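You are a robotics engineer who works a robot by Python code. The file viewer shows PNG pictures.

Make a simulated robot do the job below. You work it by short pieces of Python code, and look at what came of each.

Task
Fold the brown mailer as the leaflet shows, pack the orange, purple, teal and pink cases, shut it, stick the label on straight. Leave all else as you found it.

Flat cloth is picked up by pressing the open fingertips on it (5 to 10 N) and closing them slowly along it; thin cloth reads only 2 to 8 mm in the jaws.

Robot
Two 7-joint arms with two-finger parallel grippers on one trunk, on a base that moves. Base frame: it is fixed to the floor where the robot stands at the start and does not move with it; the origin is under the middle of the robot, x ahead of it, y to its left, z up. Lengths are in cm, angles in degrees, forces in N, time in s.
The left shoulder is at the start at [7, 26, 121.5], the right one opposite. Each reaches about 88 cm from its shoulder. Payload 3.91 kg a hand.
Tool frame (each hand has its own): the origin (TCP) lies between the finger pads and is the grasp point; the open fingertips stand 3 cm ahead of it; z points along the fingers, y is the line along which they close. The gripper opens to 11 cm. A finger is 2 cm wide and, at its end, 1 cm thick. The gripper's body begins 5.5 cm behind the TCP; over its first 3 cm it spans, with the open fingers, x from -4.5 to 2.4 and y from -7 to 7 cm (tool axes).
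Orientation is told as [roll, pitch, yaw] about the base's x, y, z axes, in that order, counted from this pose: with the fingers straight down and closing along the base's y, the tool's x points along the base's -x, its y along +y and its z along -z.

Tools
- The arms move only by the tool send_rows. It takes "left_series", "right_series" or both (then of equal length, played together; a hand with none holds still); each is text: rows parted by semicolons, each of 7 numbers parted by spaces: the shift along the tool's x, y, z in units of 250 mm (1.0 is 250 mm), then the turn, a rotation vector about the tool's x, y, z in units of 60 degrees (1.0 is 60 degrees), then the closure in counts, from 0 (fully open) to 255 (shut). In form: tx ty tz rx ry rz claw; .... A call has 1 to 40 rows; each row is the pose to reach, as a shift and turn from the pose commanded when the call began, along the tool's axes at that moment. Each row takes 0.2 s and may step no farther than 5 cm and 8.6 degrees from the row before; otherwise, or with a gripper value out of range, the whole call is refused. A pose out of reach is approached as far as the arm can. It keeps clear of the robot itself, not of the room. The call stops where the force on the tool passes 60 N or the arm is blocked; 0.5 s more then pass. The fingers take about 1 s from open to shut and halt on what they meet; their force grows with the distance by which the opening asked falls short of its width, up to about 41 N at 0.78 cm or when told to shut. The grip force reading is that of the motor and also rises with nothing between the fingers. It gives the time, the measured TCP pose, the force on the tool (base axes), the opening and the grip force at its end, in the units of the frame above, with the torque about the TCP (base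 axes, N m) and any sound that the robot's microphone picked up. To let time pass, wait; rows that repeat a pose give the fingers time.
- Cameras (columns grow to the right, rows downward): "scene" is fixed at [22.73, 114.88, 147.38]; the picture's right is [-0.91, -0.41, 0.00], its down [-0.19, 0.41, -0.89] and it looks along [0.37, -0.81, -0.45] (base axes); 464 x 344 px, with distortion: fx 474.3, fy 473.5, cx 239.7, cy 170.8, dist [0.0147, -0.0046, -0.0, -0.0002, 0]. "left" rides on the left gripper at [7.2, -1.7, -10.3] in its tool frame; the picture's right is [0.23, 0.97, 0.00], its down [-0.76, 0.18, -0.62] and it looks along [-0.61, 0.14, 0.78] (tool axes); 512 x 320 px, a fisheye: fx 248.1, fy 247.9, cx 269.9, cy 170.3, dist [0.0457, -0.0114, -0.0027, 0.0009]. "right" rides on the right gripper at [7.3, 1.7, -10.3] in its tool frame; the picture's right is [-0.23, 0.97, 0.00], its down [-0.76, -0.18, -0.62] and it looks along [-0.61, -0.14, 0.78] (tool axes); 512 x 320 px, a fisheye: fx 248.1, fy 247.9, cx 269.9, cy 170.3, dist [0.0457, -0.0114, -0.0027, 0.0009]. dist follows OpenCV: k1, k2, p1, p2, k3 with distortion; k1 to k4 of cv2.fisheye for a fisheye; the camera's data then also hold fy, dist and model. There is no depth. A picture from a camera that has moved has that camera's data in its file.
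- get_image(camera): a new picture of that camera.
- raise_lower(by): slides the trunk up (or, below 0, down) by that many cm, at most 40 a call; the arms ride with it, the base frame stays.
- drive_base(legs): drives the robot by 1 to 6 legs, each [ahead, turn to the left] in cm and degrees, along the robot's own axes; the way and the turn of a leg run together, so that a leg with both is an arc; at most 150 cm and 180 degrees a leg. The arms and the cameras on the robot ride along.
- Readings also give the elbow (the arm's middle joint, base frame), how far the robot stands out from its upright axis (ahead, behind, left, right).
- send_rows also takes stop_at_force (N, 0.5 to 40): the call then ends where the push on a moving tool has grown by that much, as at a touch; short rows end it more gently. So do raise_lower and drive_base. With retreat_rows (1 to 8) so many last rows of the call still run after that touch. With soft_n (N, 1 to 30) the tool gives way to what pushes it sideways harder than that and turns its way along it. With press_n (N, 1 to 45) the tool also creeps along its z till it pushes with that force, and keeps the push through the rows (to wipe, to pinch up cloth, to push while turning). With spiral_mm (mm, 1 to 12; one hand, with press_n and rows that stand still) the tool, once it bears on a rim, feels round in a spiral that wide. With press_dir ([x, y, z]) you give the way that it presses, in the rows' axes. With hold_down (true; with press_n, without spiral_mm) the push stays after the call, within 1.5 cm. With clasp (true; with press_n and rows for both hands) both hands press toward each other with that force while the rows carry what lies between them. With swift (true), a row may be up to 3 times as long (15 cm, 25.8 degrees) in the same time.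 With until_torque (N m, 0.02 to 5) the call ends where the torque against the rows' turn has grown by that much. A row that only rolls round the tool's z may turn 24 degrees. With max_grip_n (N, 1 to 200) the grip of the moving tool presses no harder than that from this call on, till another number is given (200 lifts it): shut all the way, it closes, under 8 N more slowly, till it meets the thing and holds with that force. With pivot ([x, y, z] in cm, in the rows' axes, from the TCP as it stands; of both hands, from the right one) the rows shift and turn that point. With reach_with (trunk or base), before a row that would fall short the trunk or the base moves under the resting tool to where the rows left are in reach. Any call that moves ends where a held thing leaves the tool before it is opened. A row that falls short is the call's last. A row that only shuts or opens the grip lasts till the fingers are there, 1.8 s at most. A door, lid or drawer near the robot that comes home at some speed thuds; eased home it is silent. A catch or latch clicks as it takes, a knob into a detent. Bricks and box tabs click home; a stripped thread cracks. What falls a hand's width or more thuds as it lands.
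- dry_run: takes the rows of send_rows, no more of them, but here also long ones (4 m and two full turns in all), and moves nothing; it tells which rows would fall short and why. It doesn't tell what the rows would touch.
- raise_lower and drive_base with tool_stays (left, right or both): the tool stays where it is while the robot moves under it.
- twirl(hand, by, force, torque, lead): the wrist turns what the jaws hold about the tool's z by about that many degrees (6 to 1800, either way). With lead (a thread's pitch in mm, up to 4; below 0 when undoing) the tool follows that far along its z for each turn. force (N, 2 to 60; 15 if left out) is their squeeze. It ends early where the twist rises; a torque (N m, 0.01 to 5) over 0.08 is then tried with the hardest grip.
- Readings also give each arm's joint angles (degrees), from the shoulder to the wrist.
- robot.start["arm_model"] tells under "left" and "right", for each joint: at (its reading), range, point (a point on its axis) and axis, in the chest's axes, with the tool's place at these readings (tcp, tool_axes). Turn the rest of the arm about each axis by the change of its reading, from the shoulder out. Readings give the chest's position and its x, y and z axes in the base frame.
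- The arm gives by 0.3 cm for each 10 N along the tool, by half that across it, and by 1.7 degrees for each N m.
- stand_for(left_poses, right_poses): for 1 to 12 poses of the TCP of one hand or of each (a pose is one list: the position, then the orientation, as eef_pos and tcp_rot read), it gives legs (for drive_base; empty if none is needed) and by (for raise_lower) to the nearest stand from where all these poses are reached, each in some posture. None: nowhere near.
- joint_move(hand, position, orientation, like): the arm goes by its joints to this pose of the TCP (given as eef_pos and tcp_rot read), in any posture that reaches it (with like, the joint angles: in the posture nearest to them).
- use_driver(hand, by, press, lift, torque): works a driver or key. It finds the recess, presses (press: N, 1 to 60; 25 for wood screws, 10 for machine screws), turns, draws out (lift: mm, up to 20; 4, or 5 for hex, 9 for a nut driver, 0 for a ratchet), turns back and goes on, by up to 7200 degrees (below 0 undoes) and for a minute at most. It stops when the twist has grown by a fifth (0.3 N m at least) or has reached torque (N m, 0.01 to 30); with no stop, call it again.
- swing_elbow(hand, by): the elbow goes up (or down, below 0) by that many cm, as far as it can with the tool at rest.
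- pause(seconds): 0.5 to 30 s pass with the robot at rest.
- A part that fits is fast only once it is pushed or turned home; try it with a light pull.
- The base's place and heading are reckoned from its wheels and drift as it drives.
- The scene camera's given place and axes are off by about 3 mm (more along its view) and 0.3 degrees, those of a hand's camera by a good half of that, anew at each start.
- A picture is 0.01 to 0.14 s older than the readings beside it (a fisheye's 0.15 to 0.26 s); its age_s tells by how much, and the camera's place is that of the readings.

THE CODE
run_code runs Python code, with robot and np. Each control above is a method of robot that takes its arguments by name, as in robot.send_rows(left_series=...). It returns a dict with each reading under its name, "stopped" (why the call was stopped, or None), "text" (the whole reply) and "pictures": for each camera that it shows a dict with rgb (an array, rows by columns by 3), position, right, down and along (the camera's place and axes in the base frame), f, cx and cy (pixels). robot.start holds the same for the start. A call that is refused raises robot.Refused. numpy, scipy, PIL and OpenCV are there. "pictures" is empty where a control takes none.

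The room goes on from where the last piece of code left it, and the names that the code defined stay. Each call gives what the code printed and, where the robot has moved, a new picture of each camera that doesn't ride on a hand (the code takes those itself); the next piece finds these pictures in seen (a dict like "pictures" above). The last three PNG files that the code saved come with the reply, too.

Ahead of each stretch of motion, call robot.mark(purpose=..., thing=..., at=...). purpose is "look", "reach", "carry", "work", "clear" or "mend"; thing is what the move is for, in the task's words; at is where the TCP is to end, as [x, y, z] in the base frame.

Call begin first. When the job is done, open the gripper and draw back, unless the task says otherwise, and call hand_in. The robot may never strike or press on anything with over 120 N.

Request:
begin()

```text
The code runs in /workdir/runs/start0.
t: 0.0
left_eef_pos: [53.73, 33.45, 105.76]
left_tcp_rot: [0.0, 0.0, 0.0]
left_ft_force: [0.7, 0.4, -0.2]
left_torque: [0.03, 0.04, -0.01]
left_gripper_width: 10.99
left_gripper_force: 0.0
left_joint angles: [115.2, 40.5, -111.0, 97.0, -83.6, 18.2, 144.0]
left_elbow: [35.14, 48.11, 133.64]
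right_eef_pos: [38.35, -5.68, 110.24]
right_tcp_rot: [0.0, -0.1, 0.1]
right_ft_force: [-0.2, -0.4, -0.2]
right_torque: [0.02, 0.0, -0.04]
right_gripper_width: 10.99
right_gripper_force: 0.0
right_joint angles: [139.1, 5.2, -118.9, 124.0, -43.8, 28.7, -152.0]
right_elbow: [33.17, -26.59, 148.97]
trunk travel left (down, up): [-72.5, 21.5]
robot x, y, heading: [-0.01, -0.1, 0.1]
stands out: [59.1, 28.4, 56.3, 34.8]
chest position: [0.02, 0.01, 121.56]
chest axes: [[1.0, 0.0, -0.0002], [0.0, 1.0, -0.0001], [0.0002, 0.0001, 1.0]]
at 0 s; pictures: scene
```

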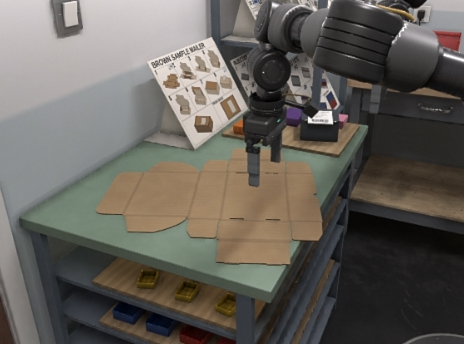

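```python
import numpy as np, cv2
from PIL import Image
print(robot.start.keys())
print(robot.start['arm_model'])
P={}
for c in ['scene','left','right']:
    r=robot.get_image(camera=c)
    p=r['pictures'][c]; P[c]=p
    print(c,{k:v for k,v in p.items() if k!='rgb'})
    im=Image.fromarray(p['rgb']); im=im.resize((im.width*3,im.height*3),Image.LANCZOS); im.save(f'{c}.png')
```

```text
dict_keys(['stopped', 'text', 't', 'left_eef_pos', 'left_tcp_rot', 'left_ft_force', 'left_torque', 'left_gripper_width', 'left_gripper_force', 'left_joint angles', 'left_elbow', 'right_eef_pos', 'right_tcp_rot', 'right_ft_force', 'right_torque', 'right_gripper_width', 'right_gripper_force', 'right_joint angles', 'right_elbow', 'trunk travel left (down, up)', 'robot x, y, heading', 'stands out', 'chest position', 'chest axes', 'pictures', 'arm_model'])
{'left': {'at': [115.18, 40.51, -110.99, 96.98, -83.65, 18.24, 143.97], 'range': [[-66.0, 170.0], [-23.0, 147.0], [-147.0, 147.0], [2.0, 144.0], [-84.0, 84.0], [-115.0, 115.0], [-172.0, 172.0]], 'point': [[6.98, 18.76, 0.01], [6.98, 26.0, 0.01], [14.79, 33.37, 3.69], [35.19, 48.37, 12.06], [51.78, 31.92, 10.59], [53.75, 33.35, 3.23], [53.75, 33.35, -2.27]], 'axis': [[0.0, -1.0, -0.0001], [-0.4256, -0.0001, 0.9049], [-0.688, -0.6495, -0.3237], [0.1869, 0.2724, -0.9439], [-0.7681, -0.5584, -0.3133], [-0.588, 0.8089, -0.0002], [-0.0003, 0.0, 1.0]], 'slides': [False, False, False, False, False, False, False], 'tcp': [53.75, 33.35, -15.77], 'tool_axes': [[-1.0, 0.0003, -0.0003], [0.0003, 1.0, 0.0], [0.0003, 0.0, -1.0]]}, 'right': {'at': [139.1, 5.19, -118.89, 123.96, -43.77, 28.7, -151.99], 'range': [[-66.0, 170.0], [-23.0, 147.0], [-147.0, 147.0], [2.0, 144.0], [-84.0, 84.0], [-115.0, 115.0], [-172.0, 172.0]], 'point': [[6.98, -18.8, 0.01], [6.98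, -26.03, 0.0], [14.38, -27.06, 8.55], [32.94, -26.75, 27.7], [34.92, -7.52, 14.5], [38.21, -5.77, 7.7], [38.22, -5.76, 2.2]], 'axis': [[0.0, -1.0, -0.0001], [0.7559, 0.0001, -0.6547], [0.652, -0.0906, 0.7528], [-0.6332, 0.4811, 0.6063], [0.7737, 0.4119, 0.4813], [-0.4699, 0.8827, -0.0002], [0.0011, 0.0004, -1.0]], 'slides': [False, False, False, False, False, False, False], 'tcp': [38.23, -5.76, -11.3], 'tool_axes': [[-1.0, -0.0002, -0.0011], [-0.0002, 1.0, 0.0004], [0.0011, 0.0004, -1.0]]}}
scene {'position': array([ 22.73, 114.88, 147.38]), 'right': array([-0.91  , -0.4147,  0.    ]), 'down': array([-0.1855,  0.4071, -0.8943]), 'along': array([ 0.3709, -0.8138, -0.4474]), 'f': 474.3, 'cx': 239.7, 'cy': 170.8, 'fy': 473.5, 'dist': array([ 0.0147, -0.0046, -0.    , -0.0002,  0.    ]), 'model': 'radial', 'age_s': 0.098}
left {'position': array([ 46.54,  31.72, 116.01]), 'right': array([-0.2279,  0.9737,  0.0012]), 'down': array([0.7613, 0.1774, 0.6236]), 'along': array([ 0.607 ,  0.143 , -0.7818]), 'f': 248.1, 'cx': 269.9, 'cy': 170.3, 'fy': 247.9, 'dist': array([ 0.0457, -0.0114, -0.0027,  0.0009]), 'model': 'fisheye', 'age_s': 0.229}
right {'position': array([ 30.98,  -3.97, 120.68]), 'right': array([ 2.278e-01,  9.737e-01, -7.000e-04]), 'down': array([ 0.7614, -0.1777,  0.6234]), 'along': array([ 0.6069, -0.1426, -0.7818]), 'f': 248.1, 'cx': 269.9, 'cy': 170.3, 'fy': 247.9, 'dist': array([ 0.0457, -0.0114, -0.0027,  0.0009]), 'model': 'fisheye', 'age_s': 0.191}
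at 0 s; pictures: scene.png, left.png, right.png
```

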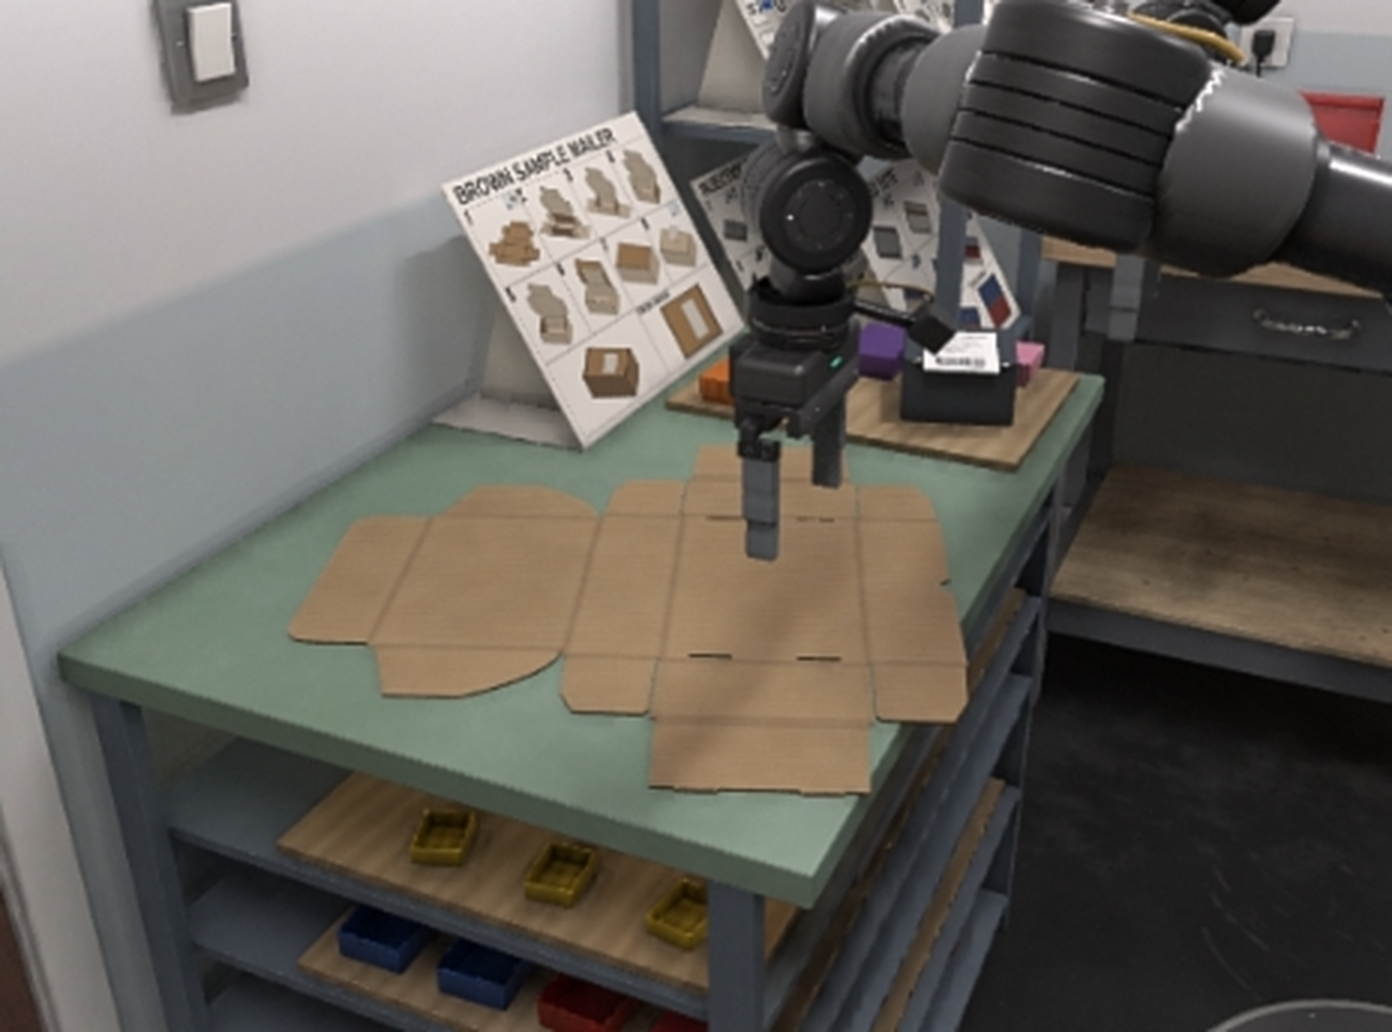

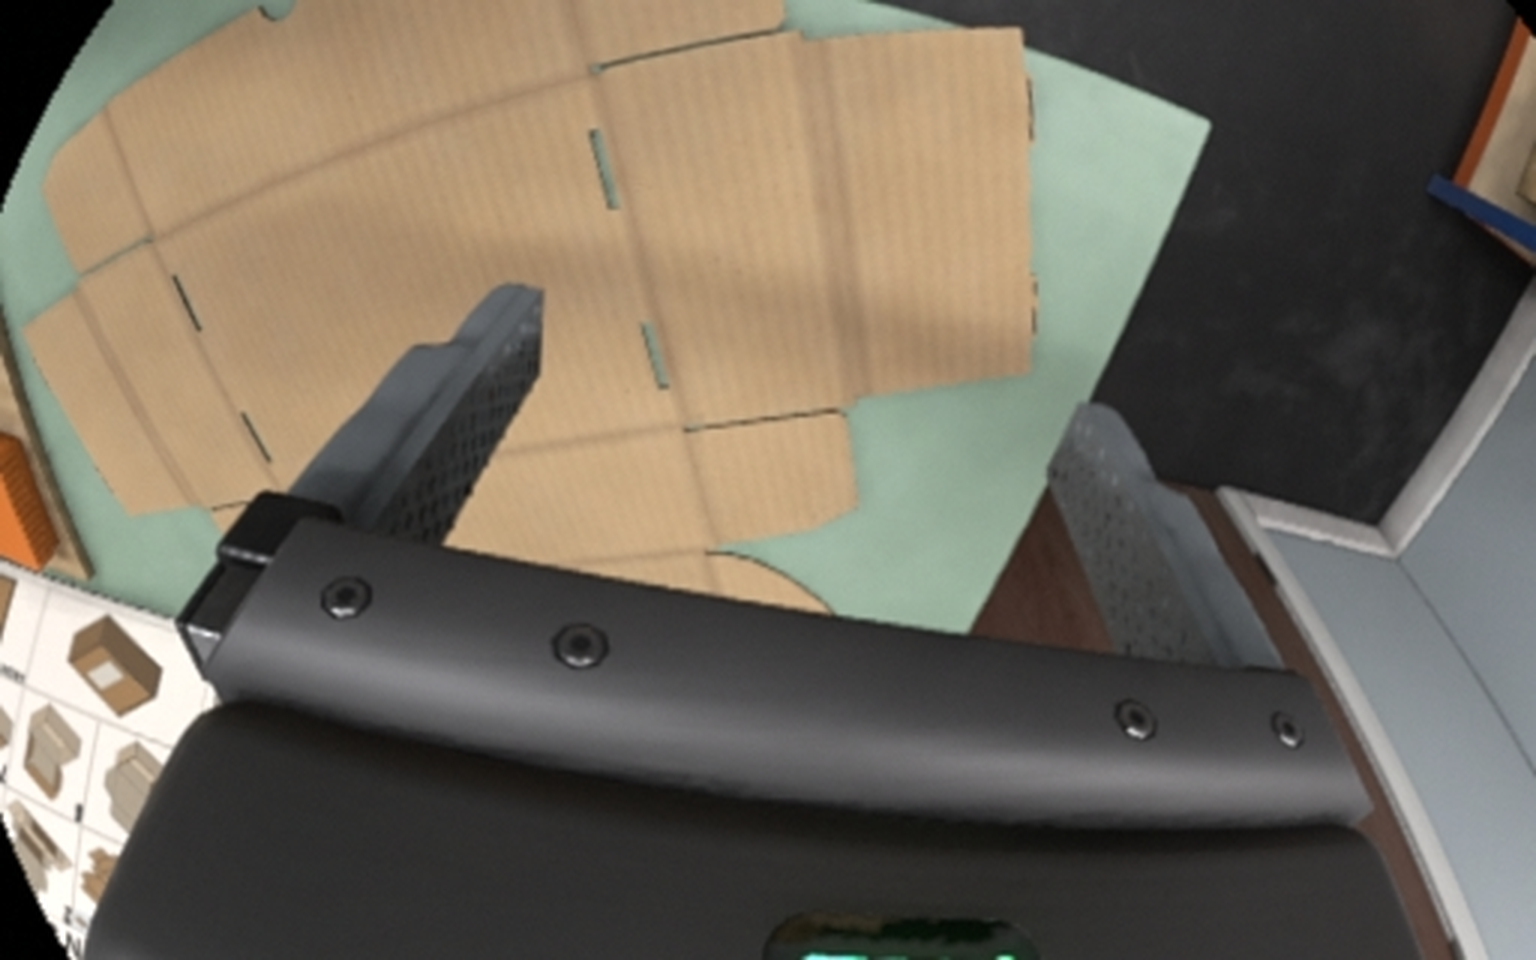

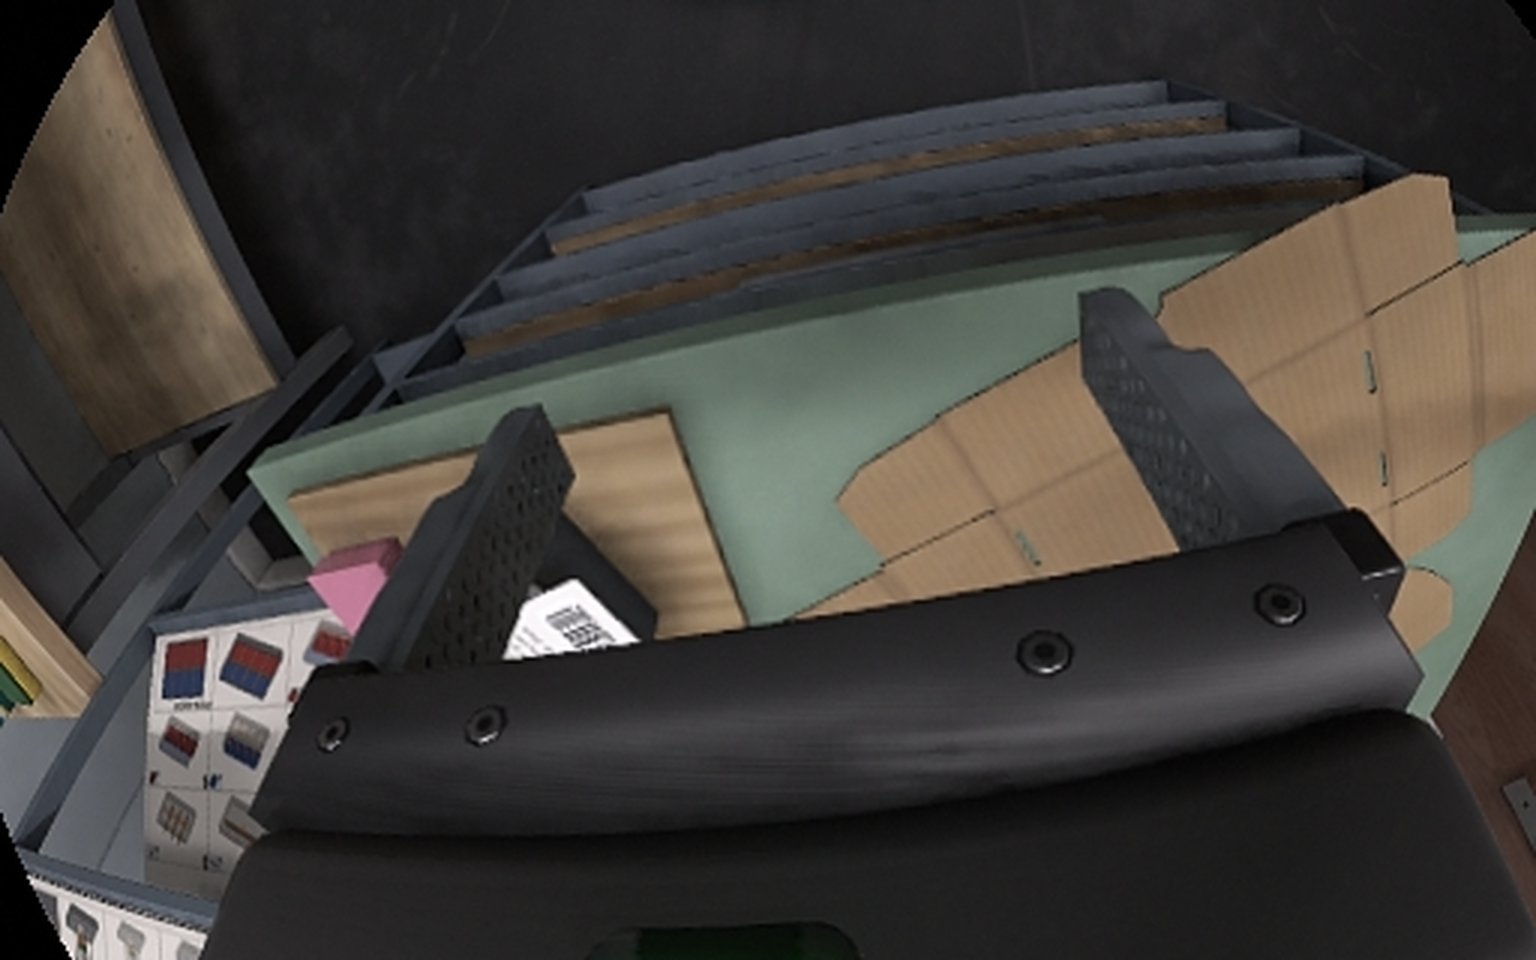

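```python
from scipy.spatial.transform import Rotation as Rot
def Kof(p): return np.array([[p['f'],0,p['cx']],[0,p.get('fy',p['f']),p['cy']],[0,0,1.]])
def Rof(p): return np.array([p['right'],p['down'],p['along']])
def ray(p,uv):
    uv=np.array(uv,float).reshape(-1,1,2)
    if p['model']=='fisheye': n=cv2.fisheye.undistortPoints(uv,Kof(p),np.array(p['dist'],float))
    else: n=cv2.undistortPoints(uv,Kof(p),np.array(p['dist'],float))
    n=n.reshape(-1,2); d=np.c_[n,np.ones(len(n))]@Rof(p)
    d/=np.linalg.norm(d,axis=1)[:,None]
    return d if len(d)>1 else d[0]
def proj(p,X):
    X=np.array(X,float); sh=X.shape[:-1]; X=X.reshape(-1,3)
    c=(X-p['position'])@Rof(p).T
    if p['model']=='fisheye':
        r=np.hypot(c[:,0],c[:,1]); th=np.arctan2(r,c[:,2]); k=p['dist']
        td=th*(1+k[0]*th**2+k[1]*th**4+k[2]*th**6+k[3]*th**8); s=td/np.maximum(r,1e-9)
        x=c[:,0]*s; y=c[:,1]*s
        bad=th>1.45
    else:
        x=c[:,0]/c[:,2]; y=c[:,1]/c[:,2]; r2=x*x+y*y; k=p['dist']
        f=1+k[0]*r2+k[1]*r2**2+k[4]*r2**3
        x,y=x*f+2*k[2]*x*y+k[3]*(r2+2*x*x), y*f+k[2]*(r2+2*y*y)+2*k[3]*x*y
        bad=(c[:,2]<=0)|(r2>1.0)
    u=np.c_[x*p['f']+p['cx'],y*p.get('fy',p['f'])+p['cy']]
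    u[bad]=-1000
    return u.reshape(sh+(2,))
def onz(p,uv,z):
    d=ray(p,uv); t=(z-p['position'][2])/d[...,2]
    return p['position']+(d*t[...,None] if d.ndim>1 else d*t)
def tri(obs):
    A=np.zeros((3,3)); b=np.zeros(3)
    for p,uv in obs:
        d=ray(p,uv); M=np.eye(3)-np.outer(d,d); A+=M; b+=M@p['position']
    X=np.linalg.solve(A,b)
    return X,[np.round(proj(p,X)-uv,1) for p,uv in obs]
def u3(u,v,s=3): return ((u+.5)/s-.5,(v+.5)/s-.5)
S,L,R_=P['scene'],P['left'],P['right']
for name,o in {
 'table corner':[(S,u3(812,876)),(L,u3(1211,124))],
 'flap corner front':[(S,u3(869,793)),(L,u3(1022,28))],
 'flap corner back':[(S,u3(650,787)),(L,u3(1030,372))],
 'base FL':[(S,u3(872,660)),(L,u3(597,68)),(R_,u3(1368,314))],
 'base BL':[(S,u3(661,655)),(L,u3(686,430)),(R_,u3(1393,504))],
 'base FR':[(S,u3(858,517)),(L,u3(150,240)),(R_,u3(995,511))],
 'table far corner':[(S,u3(1104,378)),(R_,u3(248,470))],
 'board corner':[(S,u3(1018,464)),(R_,u3(668,412))],
}.items(): print(name,tri(o))
def crop(p,box,s,name):
    im=Image.fromarray(p['rgb'] if isinstance(p,dict) else p).crop(box); im=im.resize((im.width*s,im.height*s),Image.BICUBIC); im.save(name)
# averaging of several frames
def avg(c,n=8):
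    acc=None
    for i in range(n):
        p=robot.get_image(camera=c)['pictures'][c]
        acc=p['rgb'].astype(float) if acc is None else acc+p['rgb']
    p=dict(p); p['rgb']=(acc/n).astype(np.uint8); return p
S0=avg('scene')
print(np.abs(S0['rgb'].astype(int)-S['rgb']).mean())
crop(S0,(140,30,260,155),10,'a.png')
crop(S0,(215,70,380,165),8,'b.png')
```

```text
table corner (array([46.33036203, 48.45666348, 86.50848787]), [array([1.4, 0.3]), array([-0.2,  2.1])])
flap corner front (array([45.61945269, 39.48006382, 86.95932019]), [array([1.5, 0.2]), array([-0.1,  2.7])])
flap corner back (array([59.53826505, 44.99355773, 86.70514582]), [array([1.4, 0.9]), array([-0.4,  2.5])])
base FL (array([50.61500125, 24.24659072, 87.04479656]), [array([1.5, 1.8]), array([-2.7,  1.9]), array([1.4, 1.4])])
base BL (array([66.0934658 , 30.18912761, 86.90704087]), [array([1.3, 1.7]), array([-1.1,  2.1]), array([0.4, 0.8])])
base FR (array([60.14622517,  0.56580464, 86.6971927 ]), [array([1.3, 1.6]), array([-1. ,  1.8]), array([0.5, 1.5])])
table far corner (array([ 46.15860465, -46.89582138,  86.33526202]), [array([1.6, 1. ]), array([0.9, 3.1])])
board corner (array([ 49.00893682, -15.8083928 ,  87.65646137]), [array([1.3, 1. ]), array([0.5, 3.1])])
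0.7086716452820102
at 0 s; pictures: a.png, b.png
```

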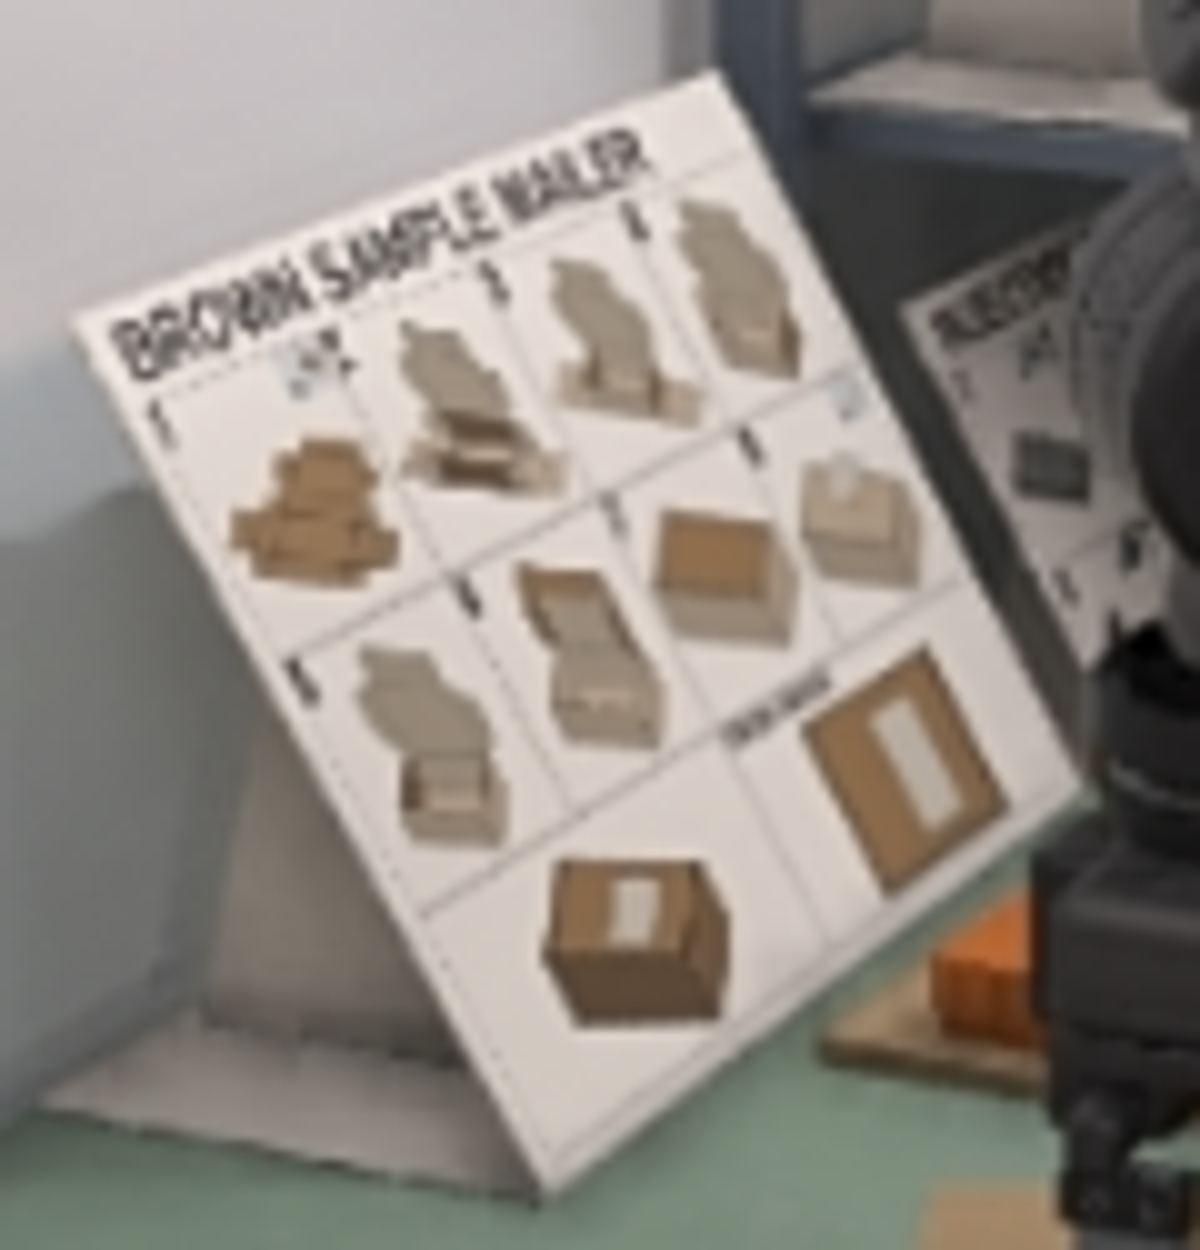

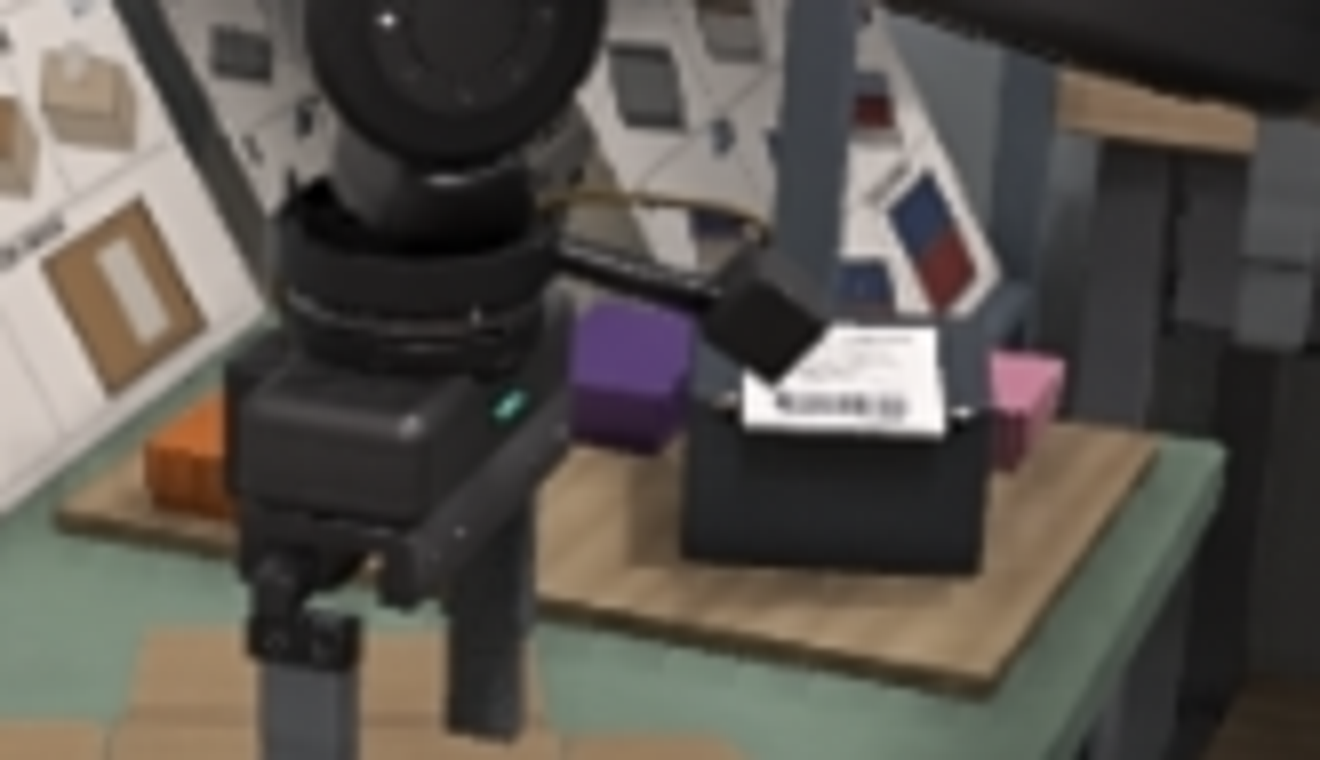

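```python
L0=avg('left'); R0=avg('right')
def ortho(p,z,xr=(35,115),yr=(-55,60),s=10,O=None,ex=None,ey=None):
    xs=np.arange(xr[1],xr[0],-1/s); ys=np.arange(yr[1],yr[0],-1/s)
    Xg,Yg=np.meshgrid(xs,ys,indexing='ij')
    if O is None: W=np.stack([Xg,Yg,np.full_like(Xg,z)],-1)
    else: W=np.array(O)+Xg[...,None]*ex+Yg[...,None]*ey+np.array([0,0,z])
    uv=proj(p,W).astype(np.float32)
    return cv2.remap(p['rgb'],uv[...,0],uv[...,1],cv2.INTER_CUBIC)
def grid(im,xr,yr,s,step=5):
    im=im.copy()
    for x in range(int(np.ceil(xr[0]/step))*step,int(xr[1])+1,step):
        r=int(round((xr[1]-x)*s)); cv2.line(im,(0,r),(12,r),(255,0,0),1); cv2.putText(im,str(x),(14,r+4),0,0.4,(255,255,0),1)
        for y in range(int(np.ceil(yr[0]/step))*step,int(yr[1])+1,step):
            c=int(round((yr[1]-y)*s)); cv2.circle(im,(c,r),1,(255,0,0),-1)
    for y in range(int(np.ceil(yr[0]/step))*step,int(yr[1])+1,step):
        c=int(round((yr[1]-y)*s)); cv2.putText(im,str(y),(c-8,12),0,0.4,(255,255,0),1)
    return im
xr=(35,115);yr=(-55,60)
for n,p in (('a',S0),('b',L0),('c',R0)):
    Image.fromarray(grid(ortho(p,86.8,xr,yr,12),xr,yr,12)).save(n+'.png')
```

```text
at 0 s; pictures: a.png, b.png, c.png
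```

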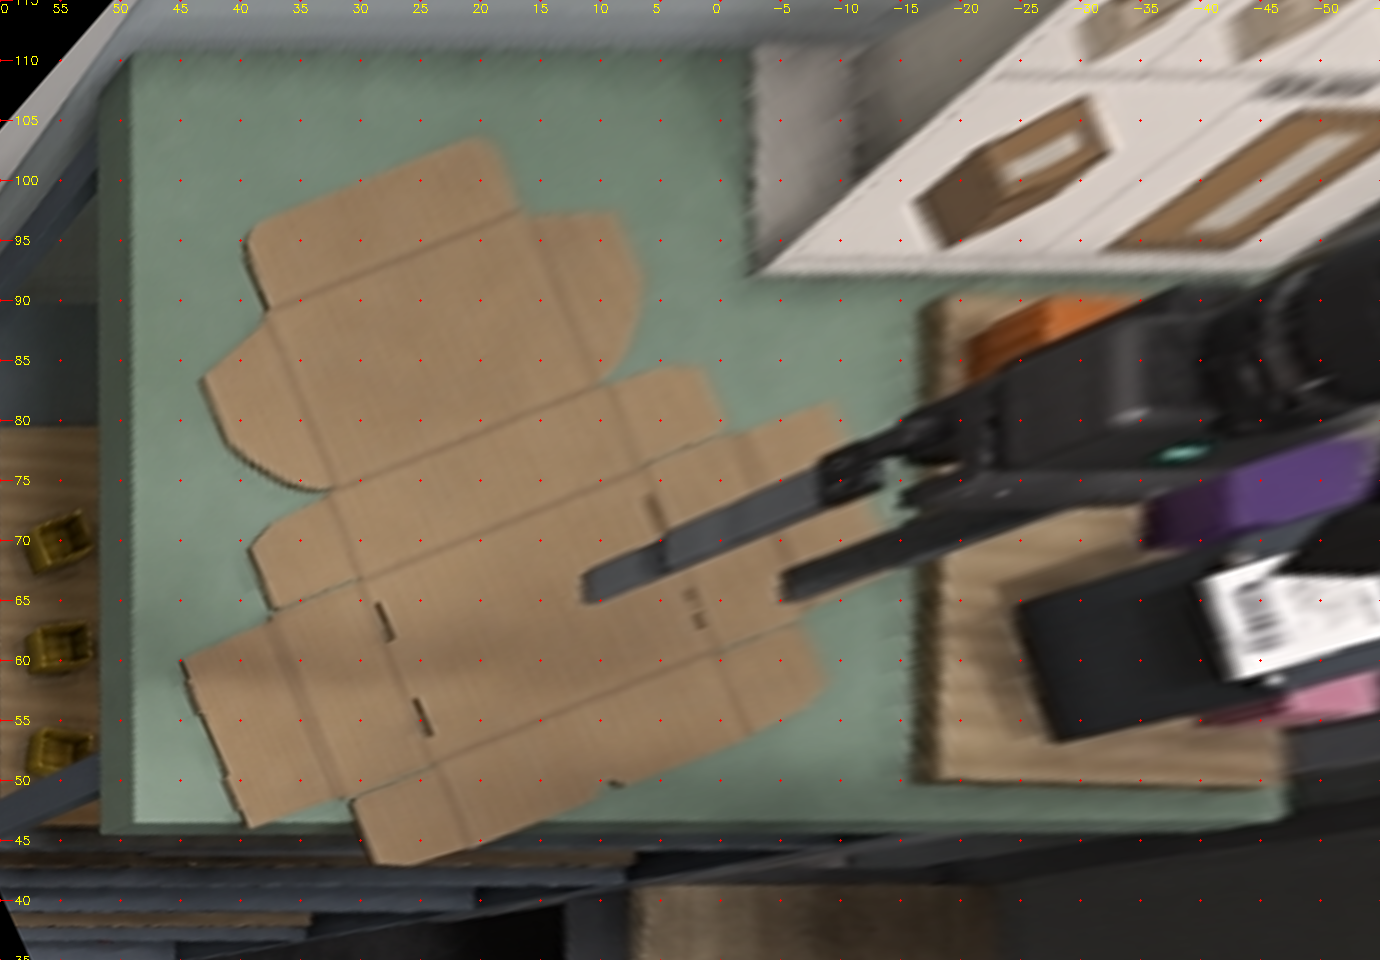

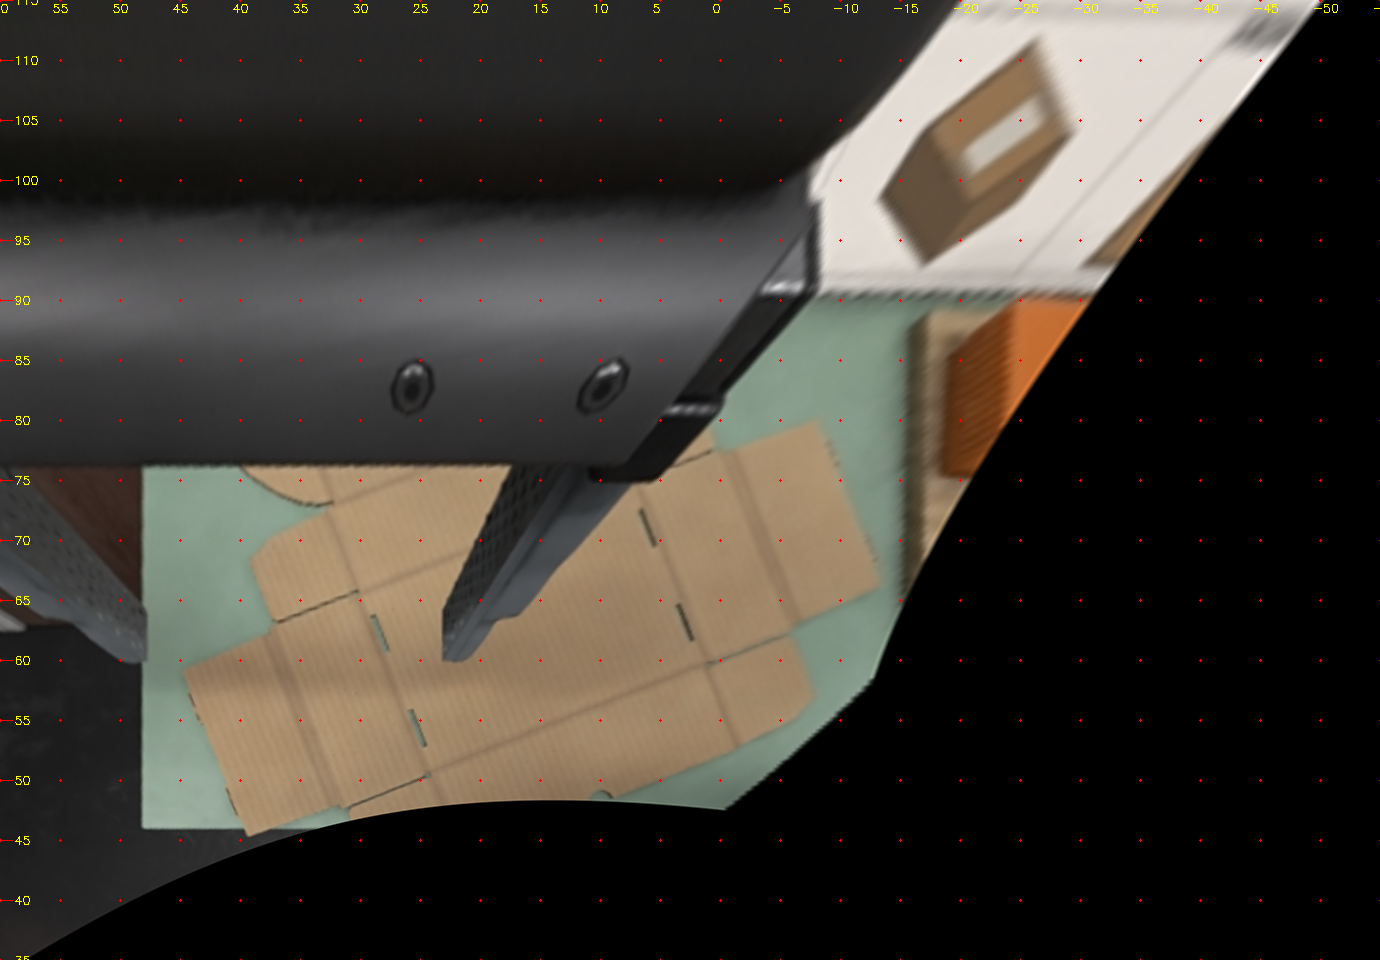

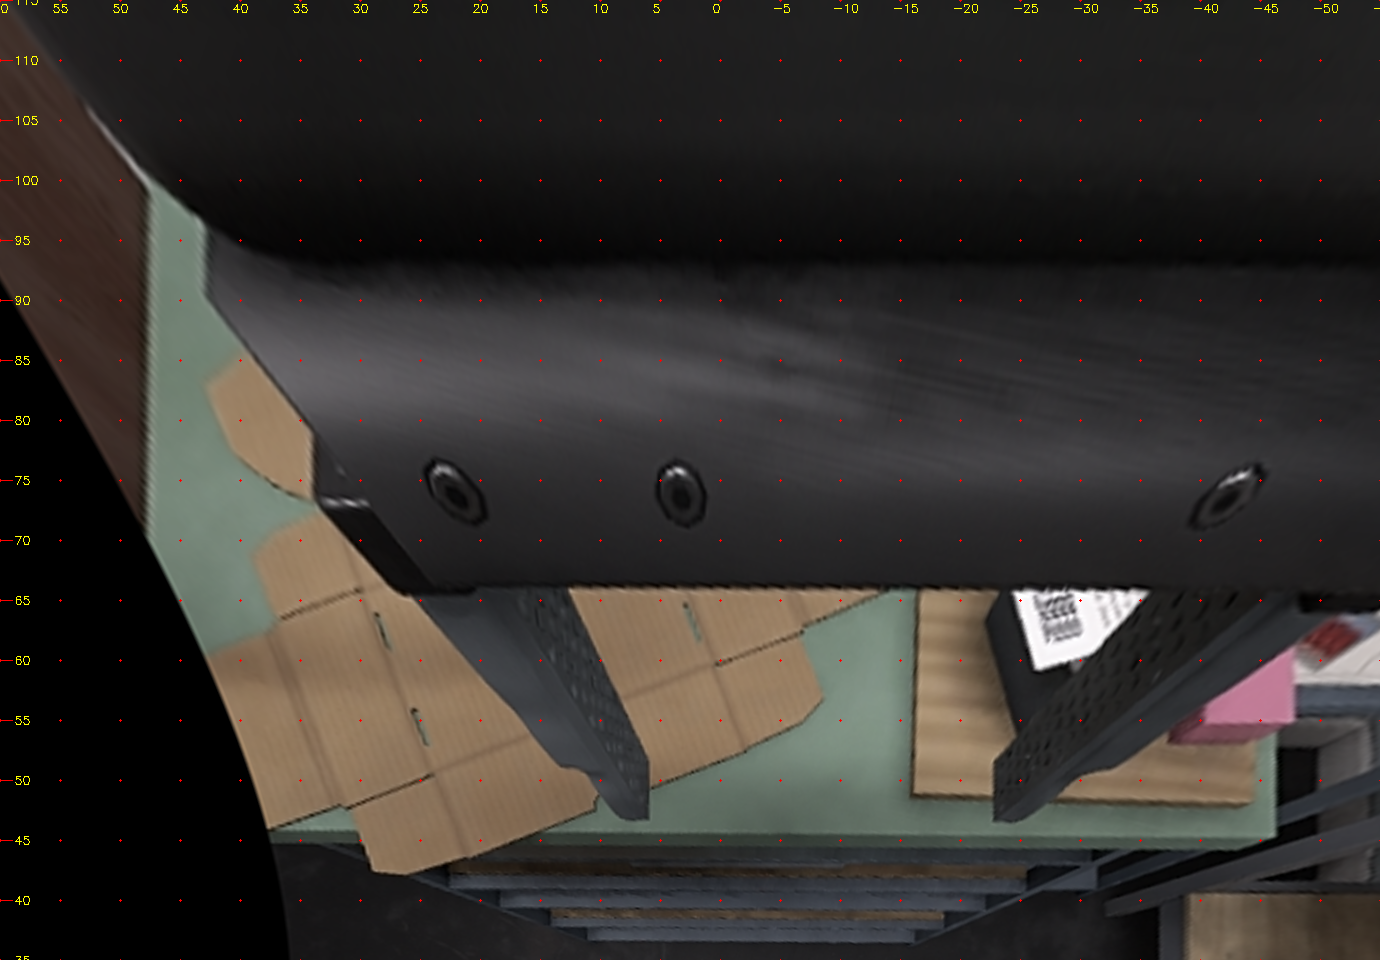

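```python
a=np.radians(21.3); O=np.array([63.2,15.4,0]); ex=np.array([np.cos(a),np.sin(a),0]); ey=np.array([-np.sin(a),np.cos(a),0])
xr=(-19,42);yr=(-32,32)
def enh(im):
    g=im.astype(float); 
    b=cv2.GaussianBlur(g,(0,0),12)
    return np.clip(b+(g-b)*2.2,0,255).astype(np.uint8)
for n,p in (('a',S0),('b',L0),('c',R0)):
    Image.fromarray(grid(enh(ortho(p,86.8,xr,yr,20,O,ex,ey)),xr,yr,20)).save(n+'.png')
```

```text
at 0 s; pictures: a.png, b.png, c.png
```

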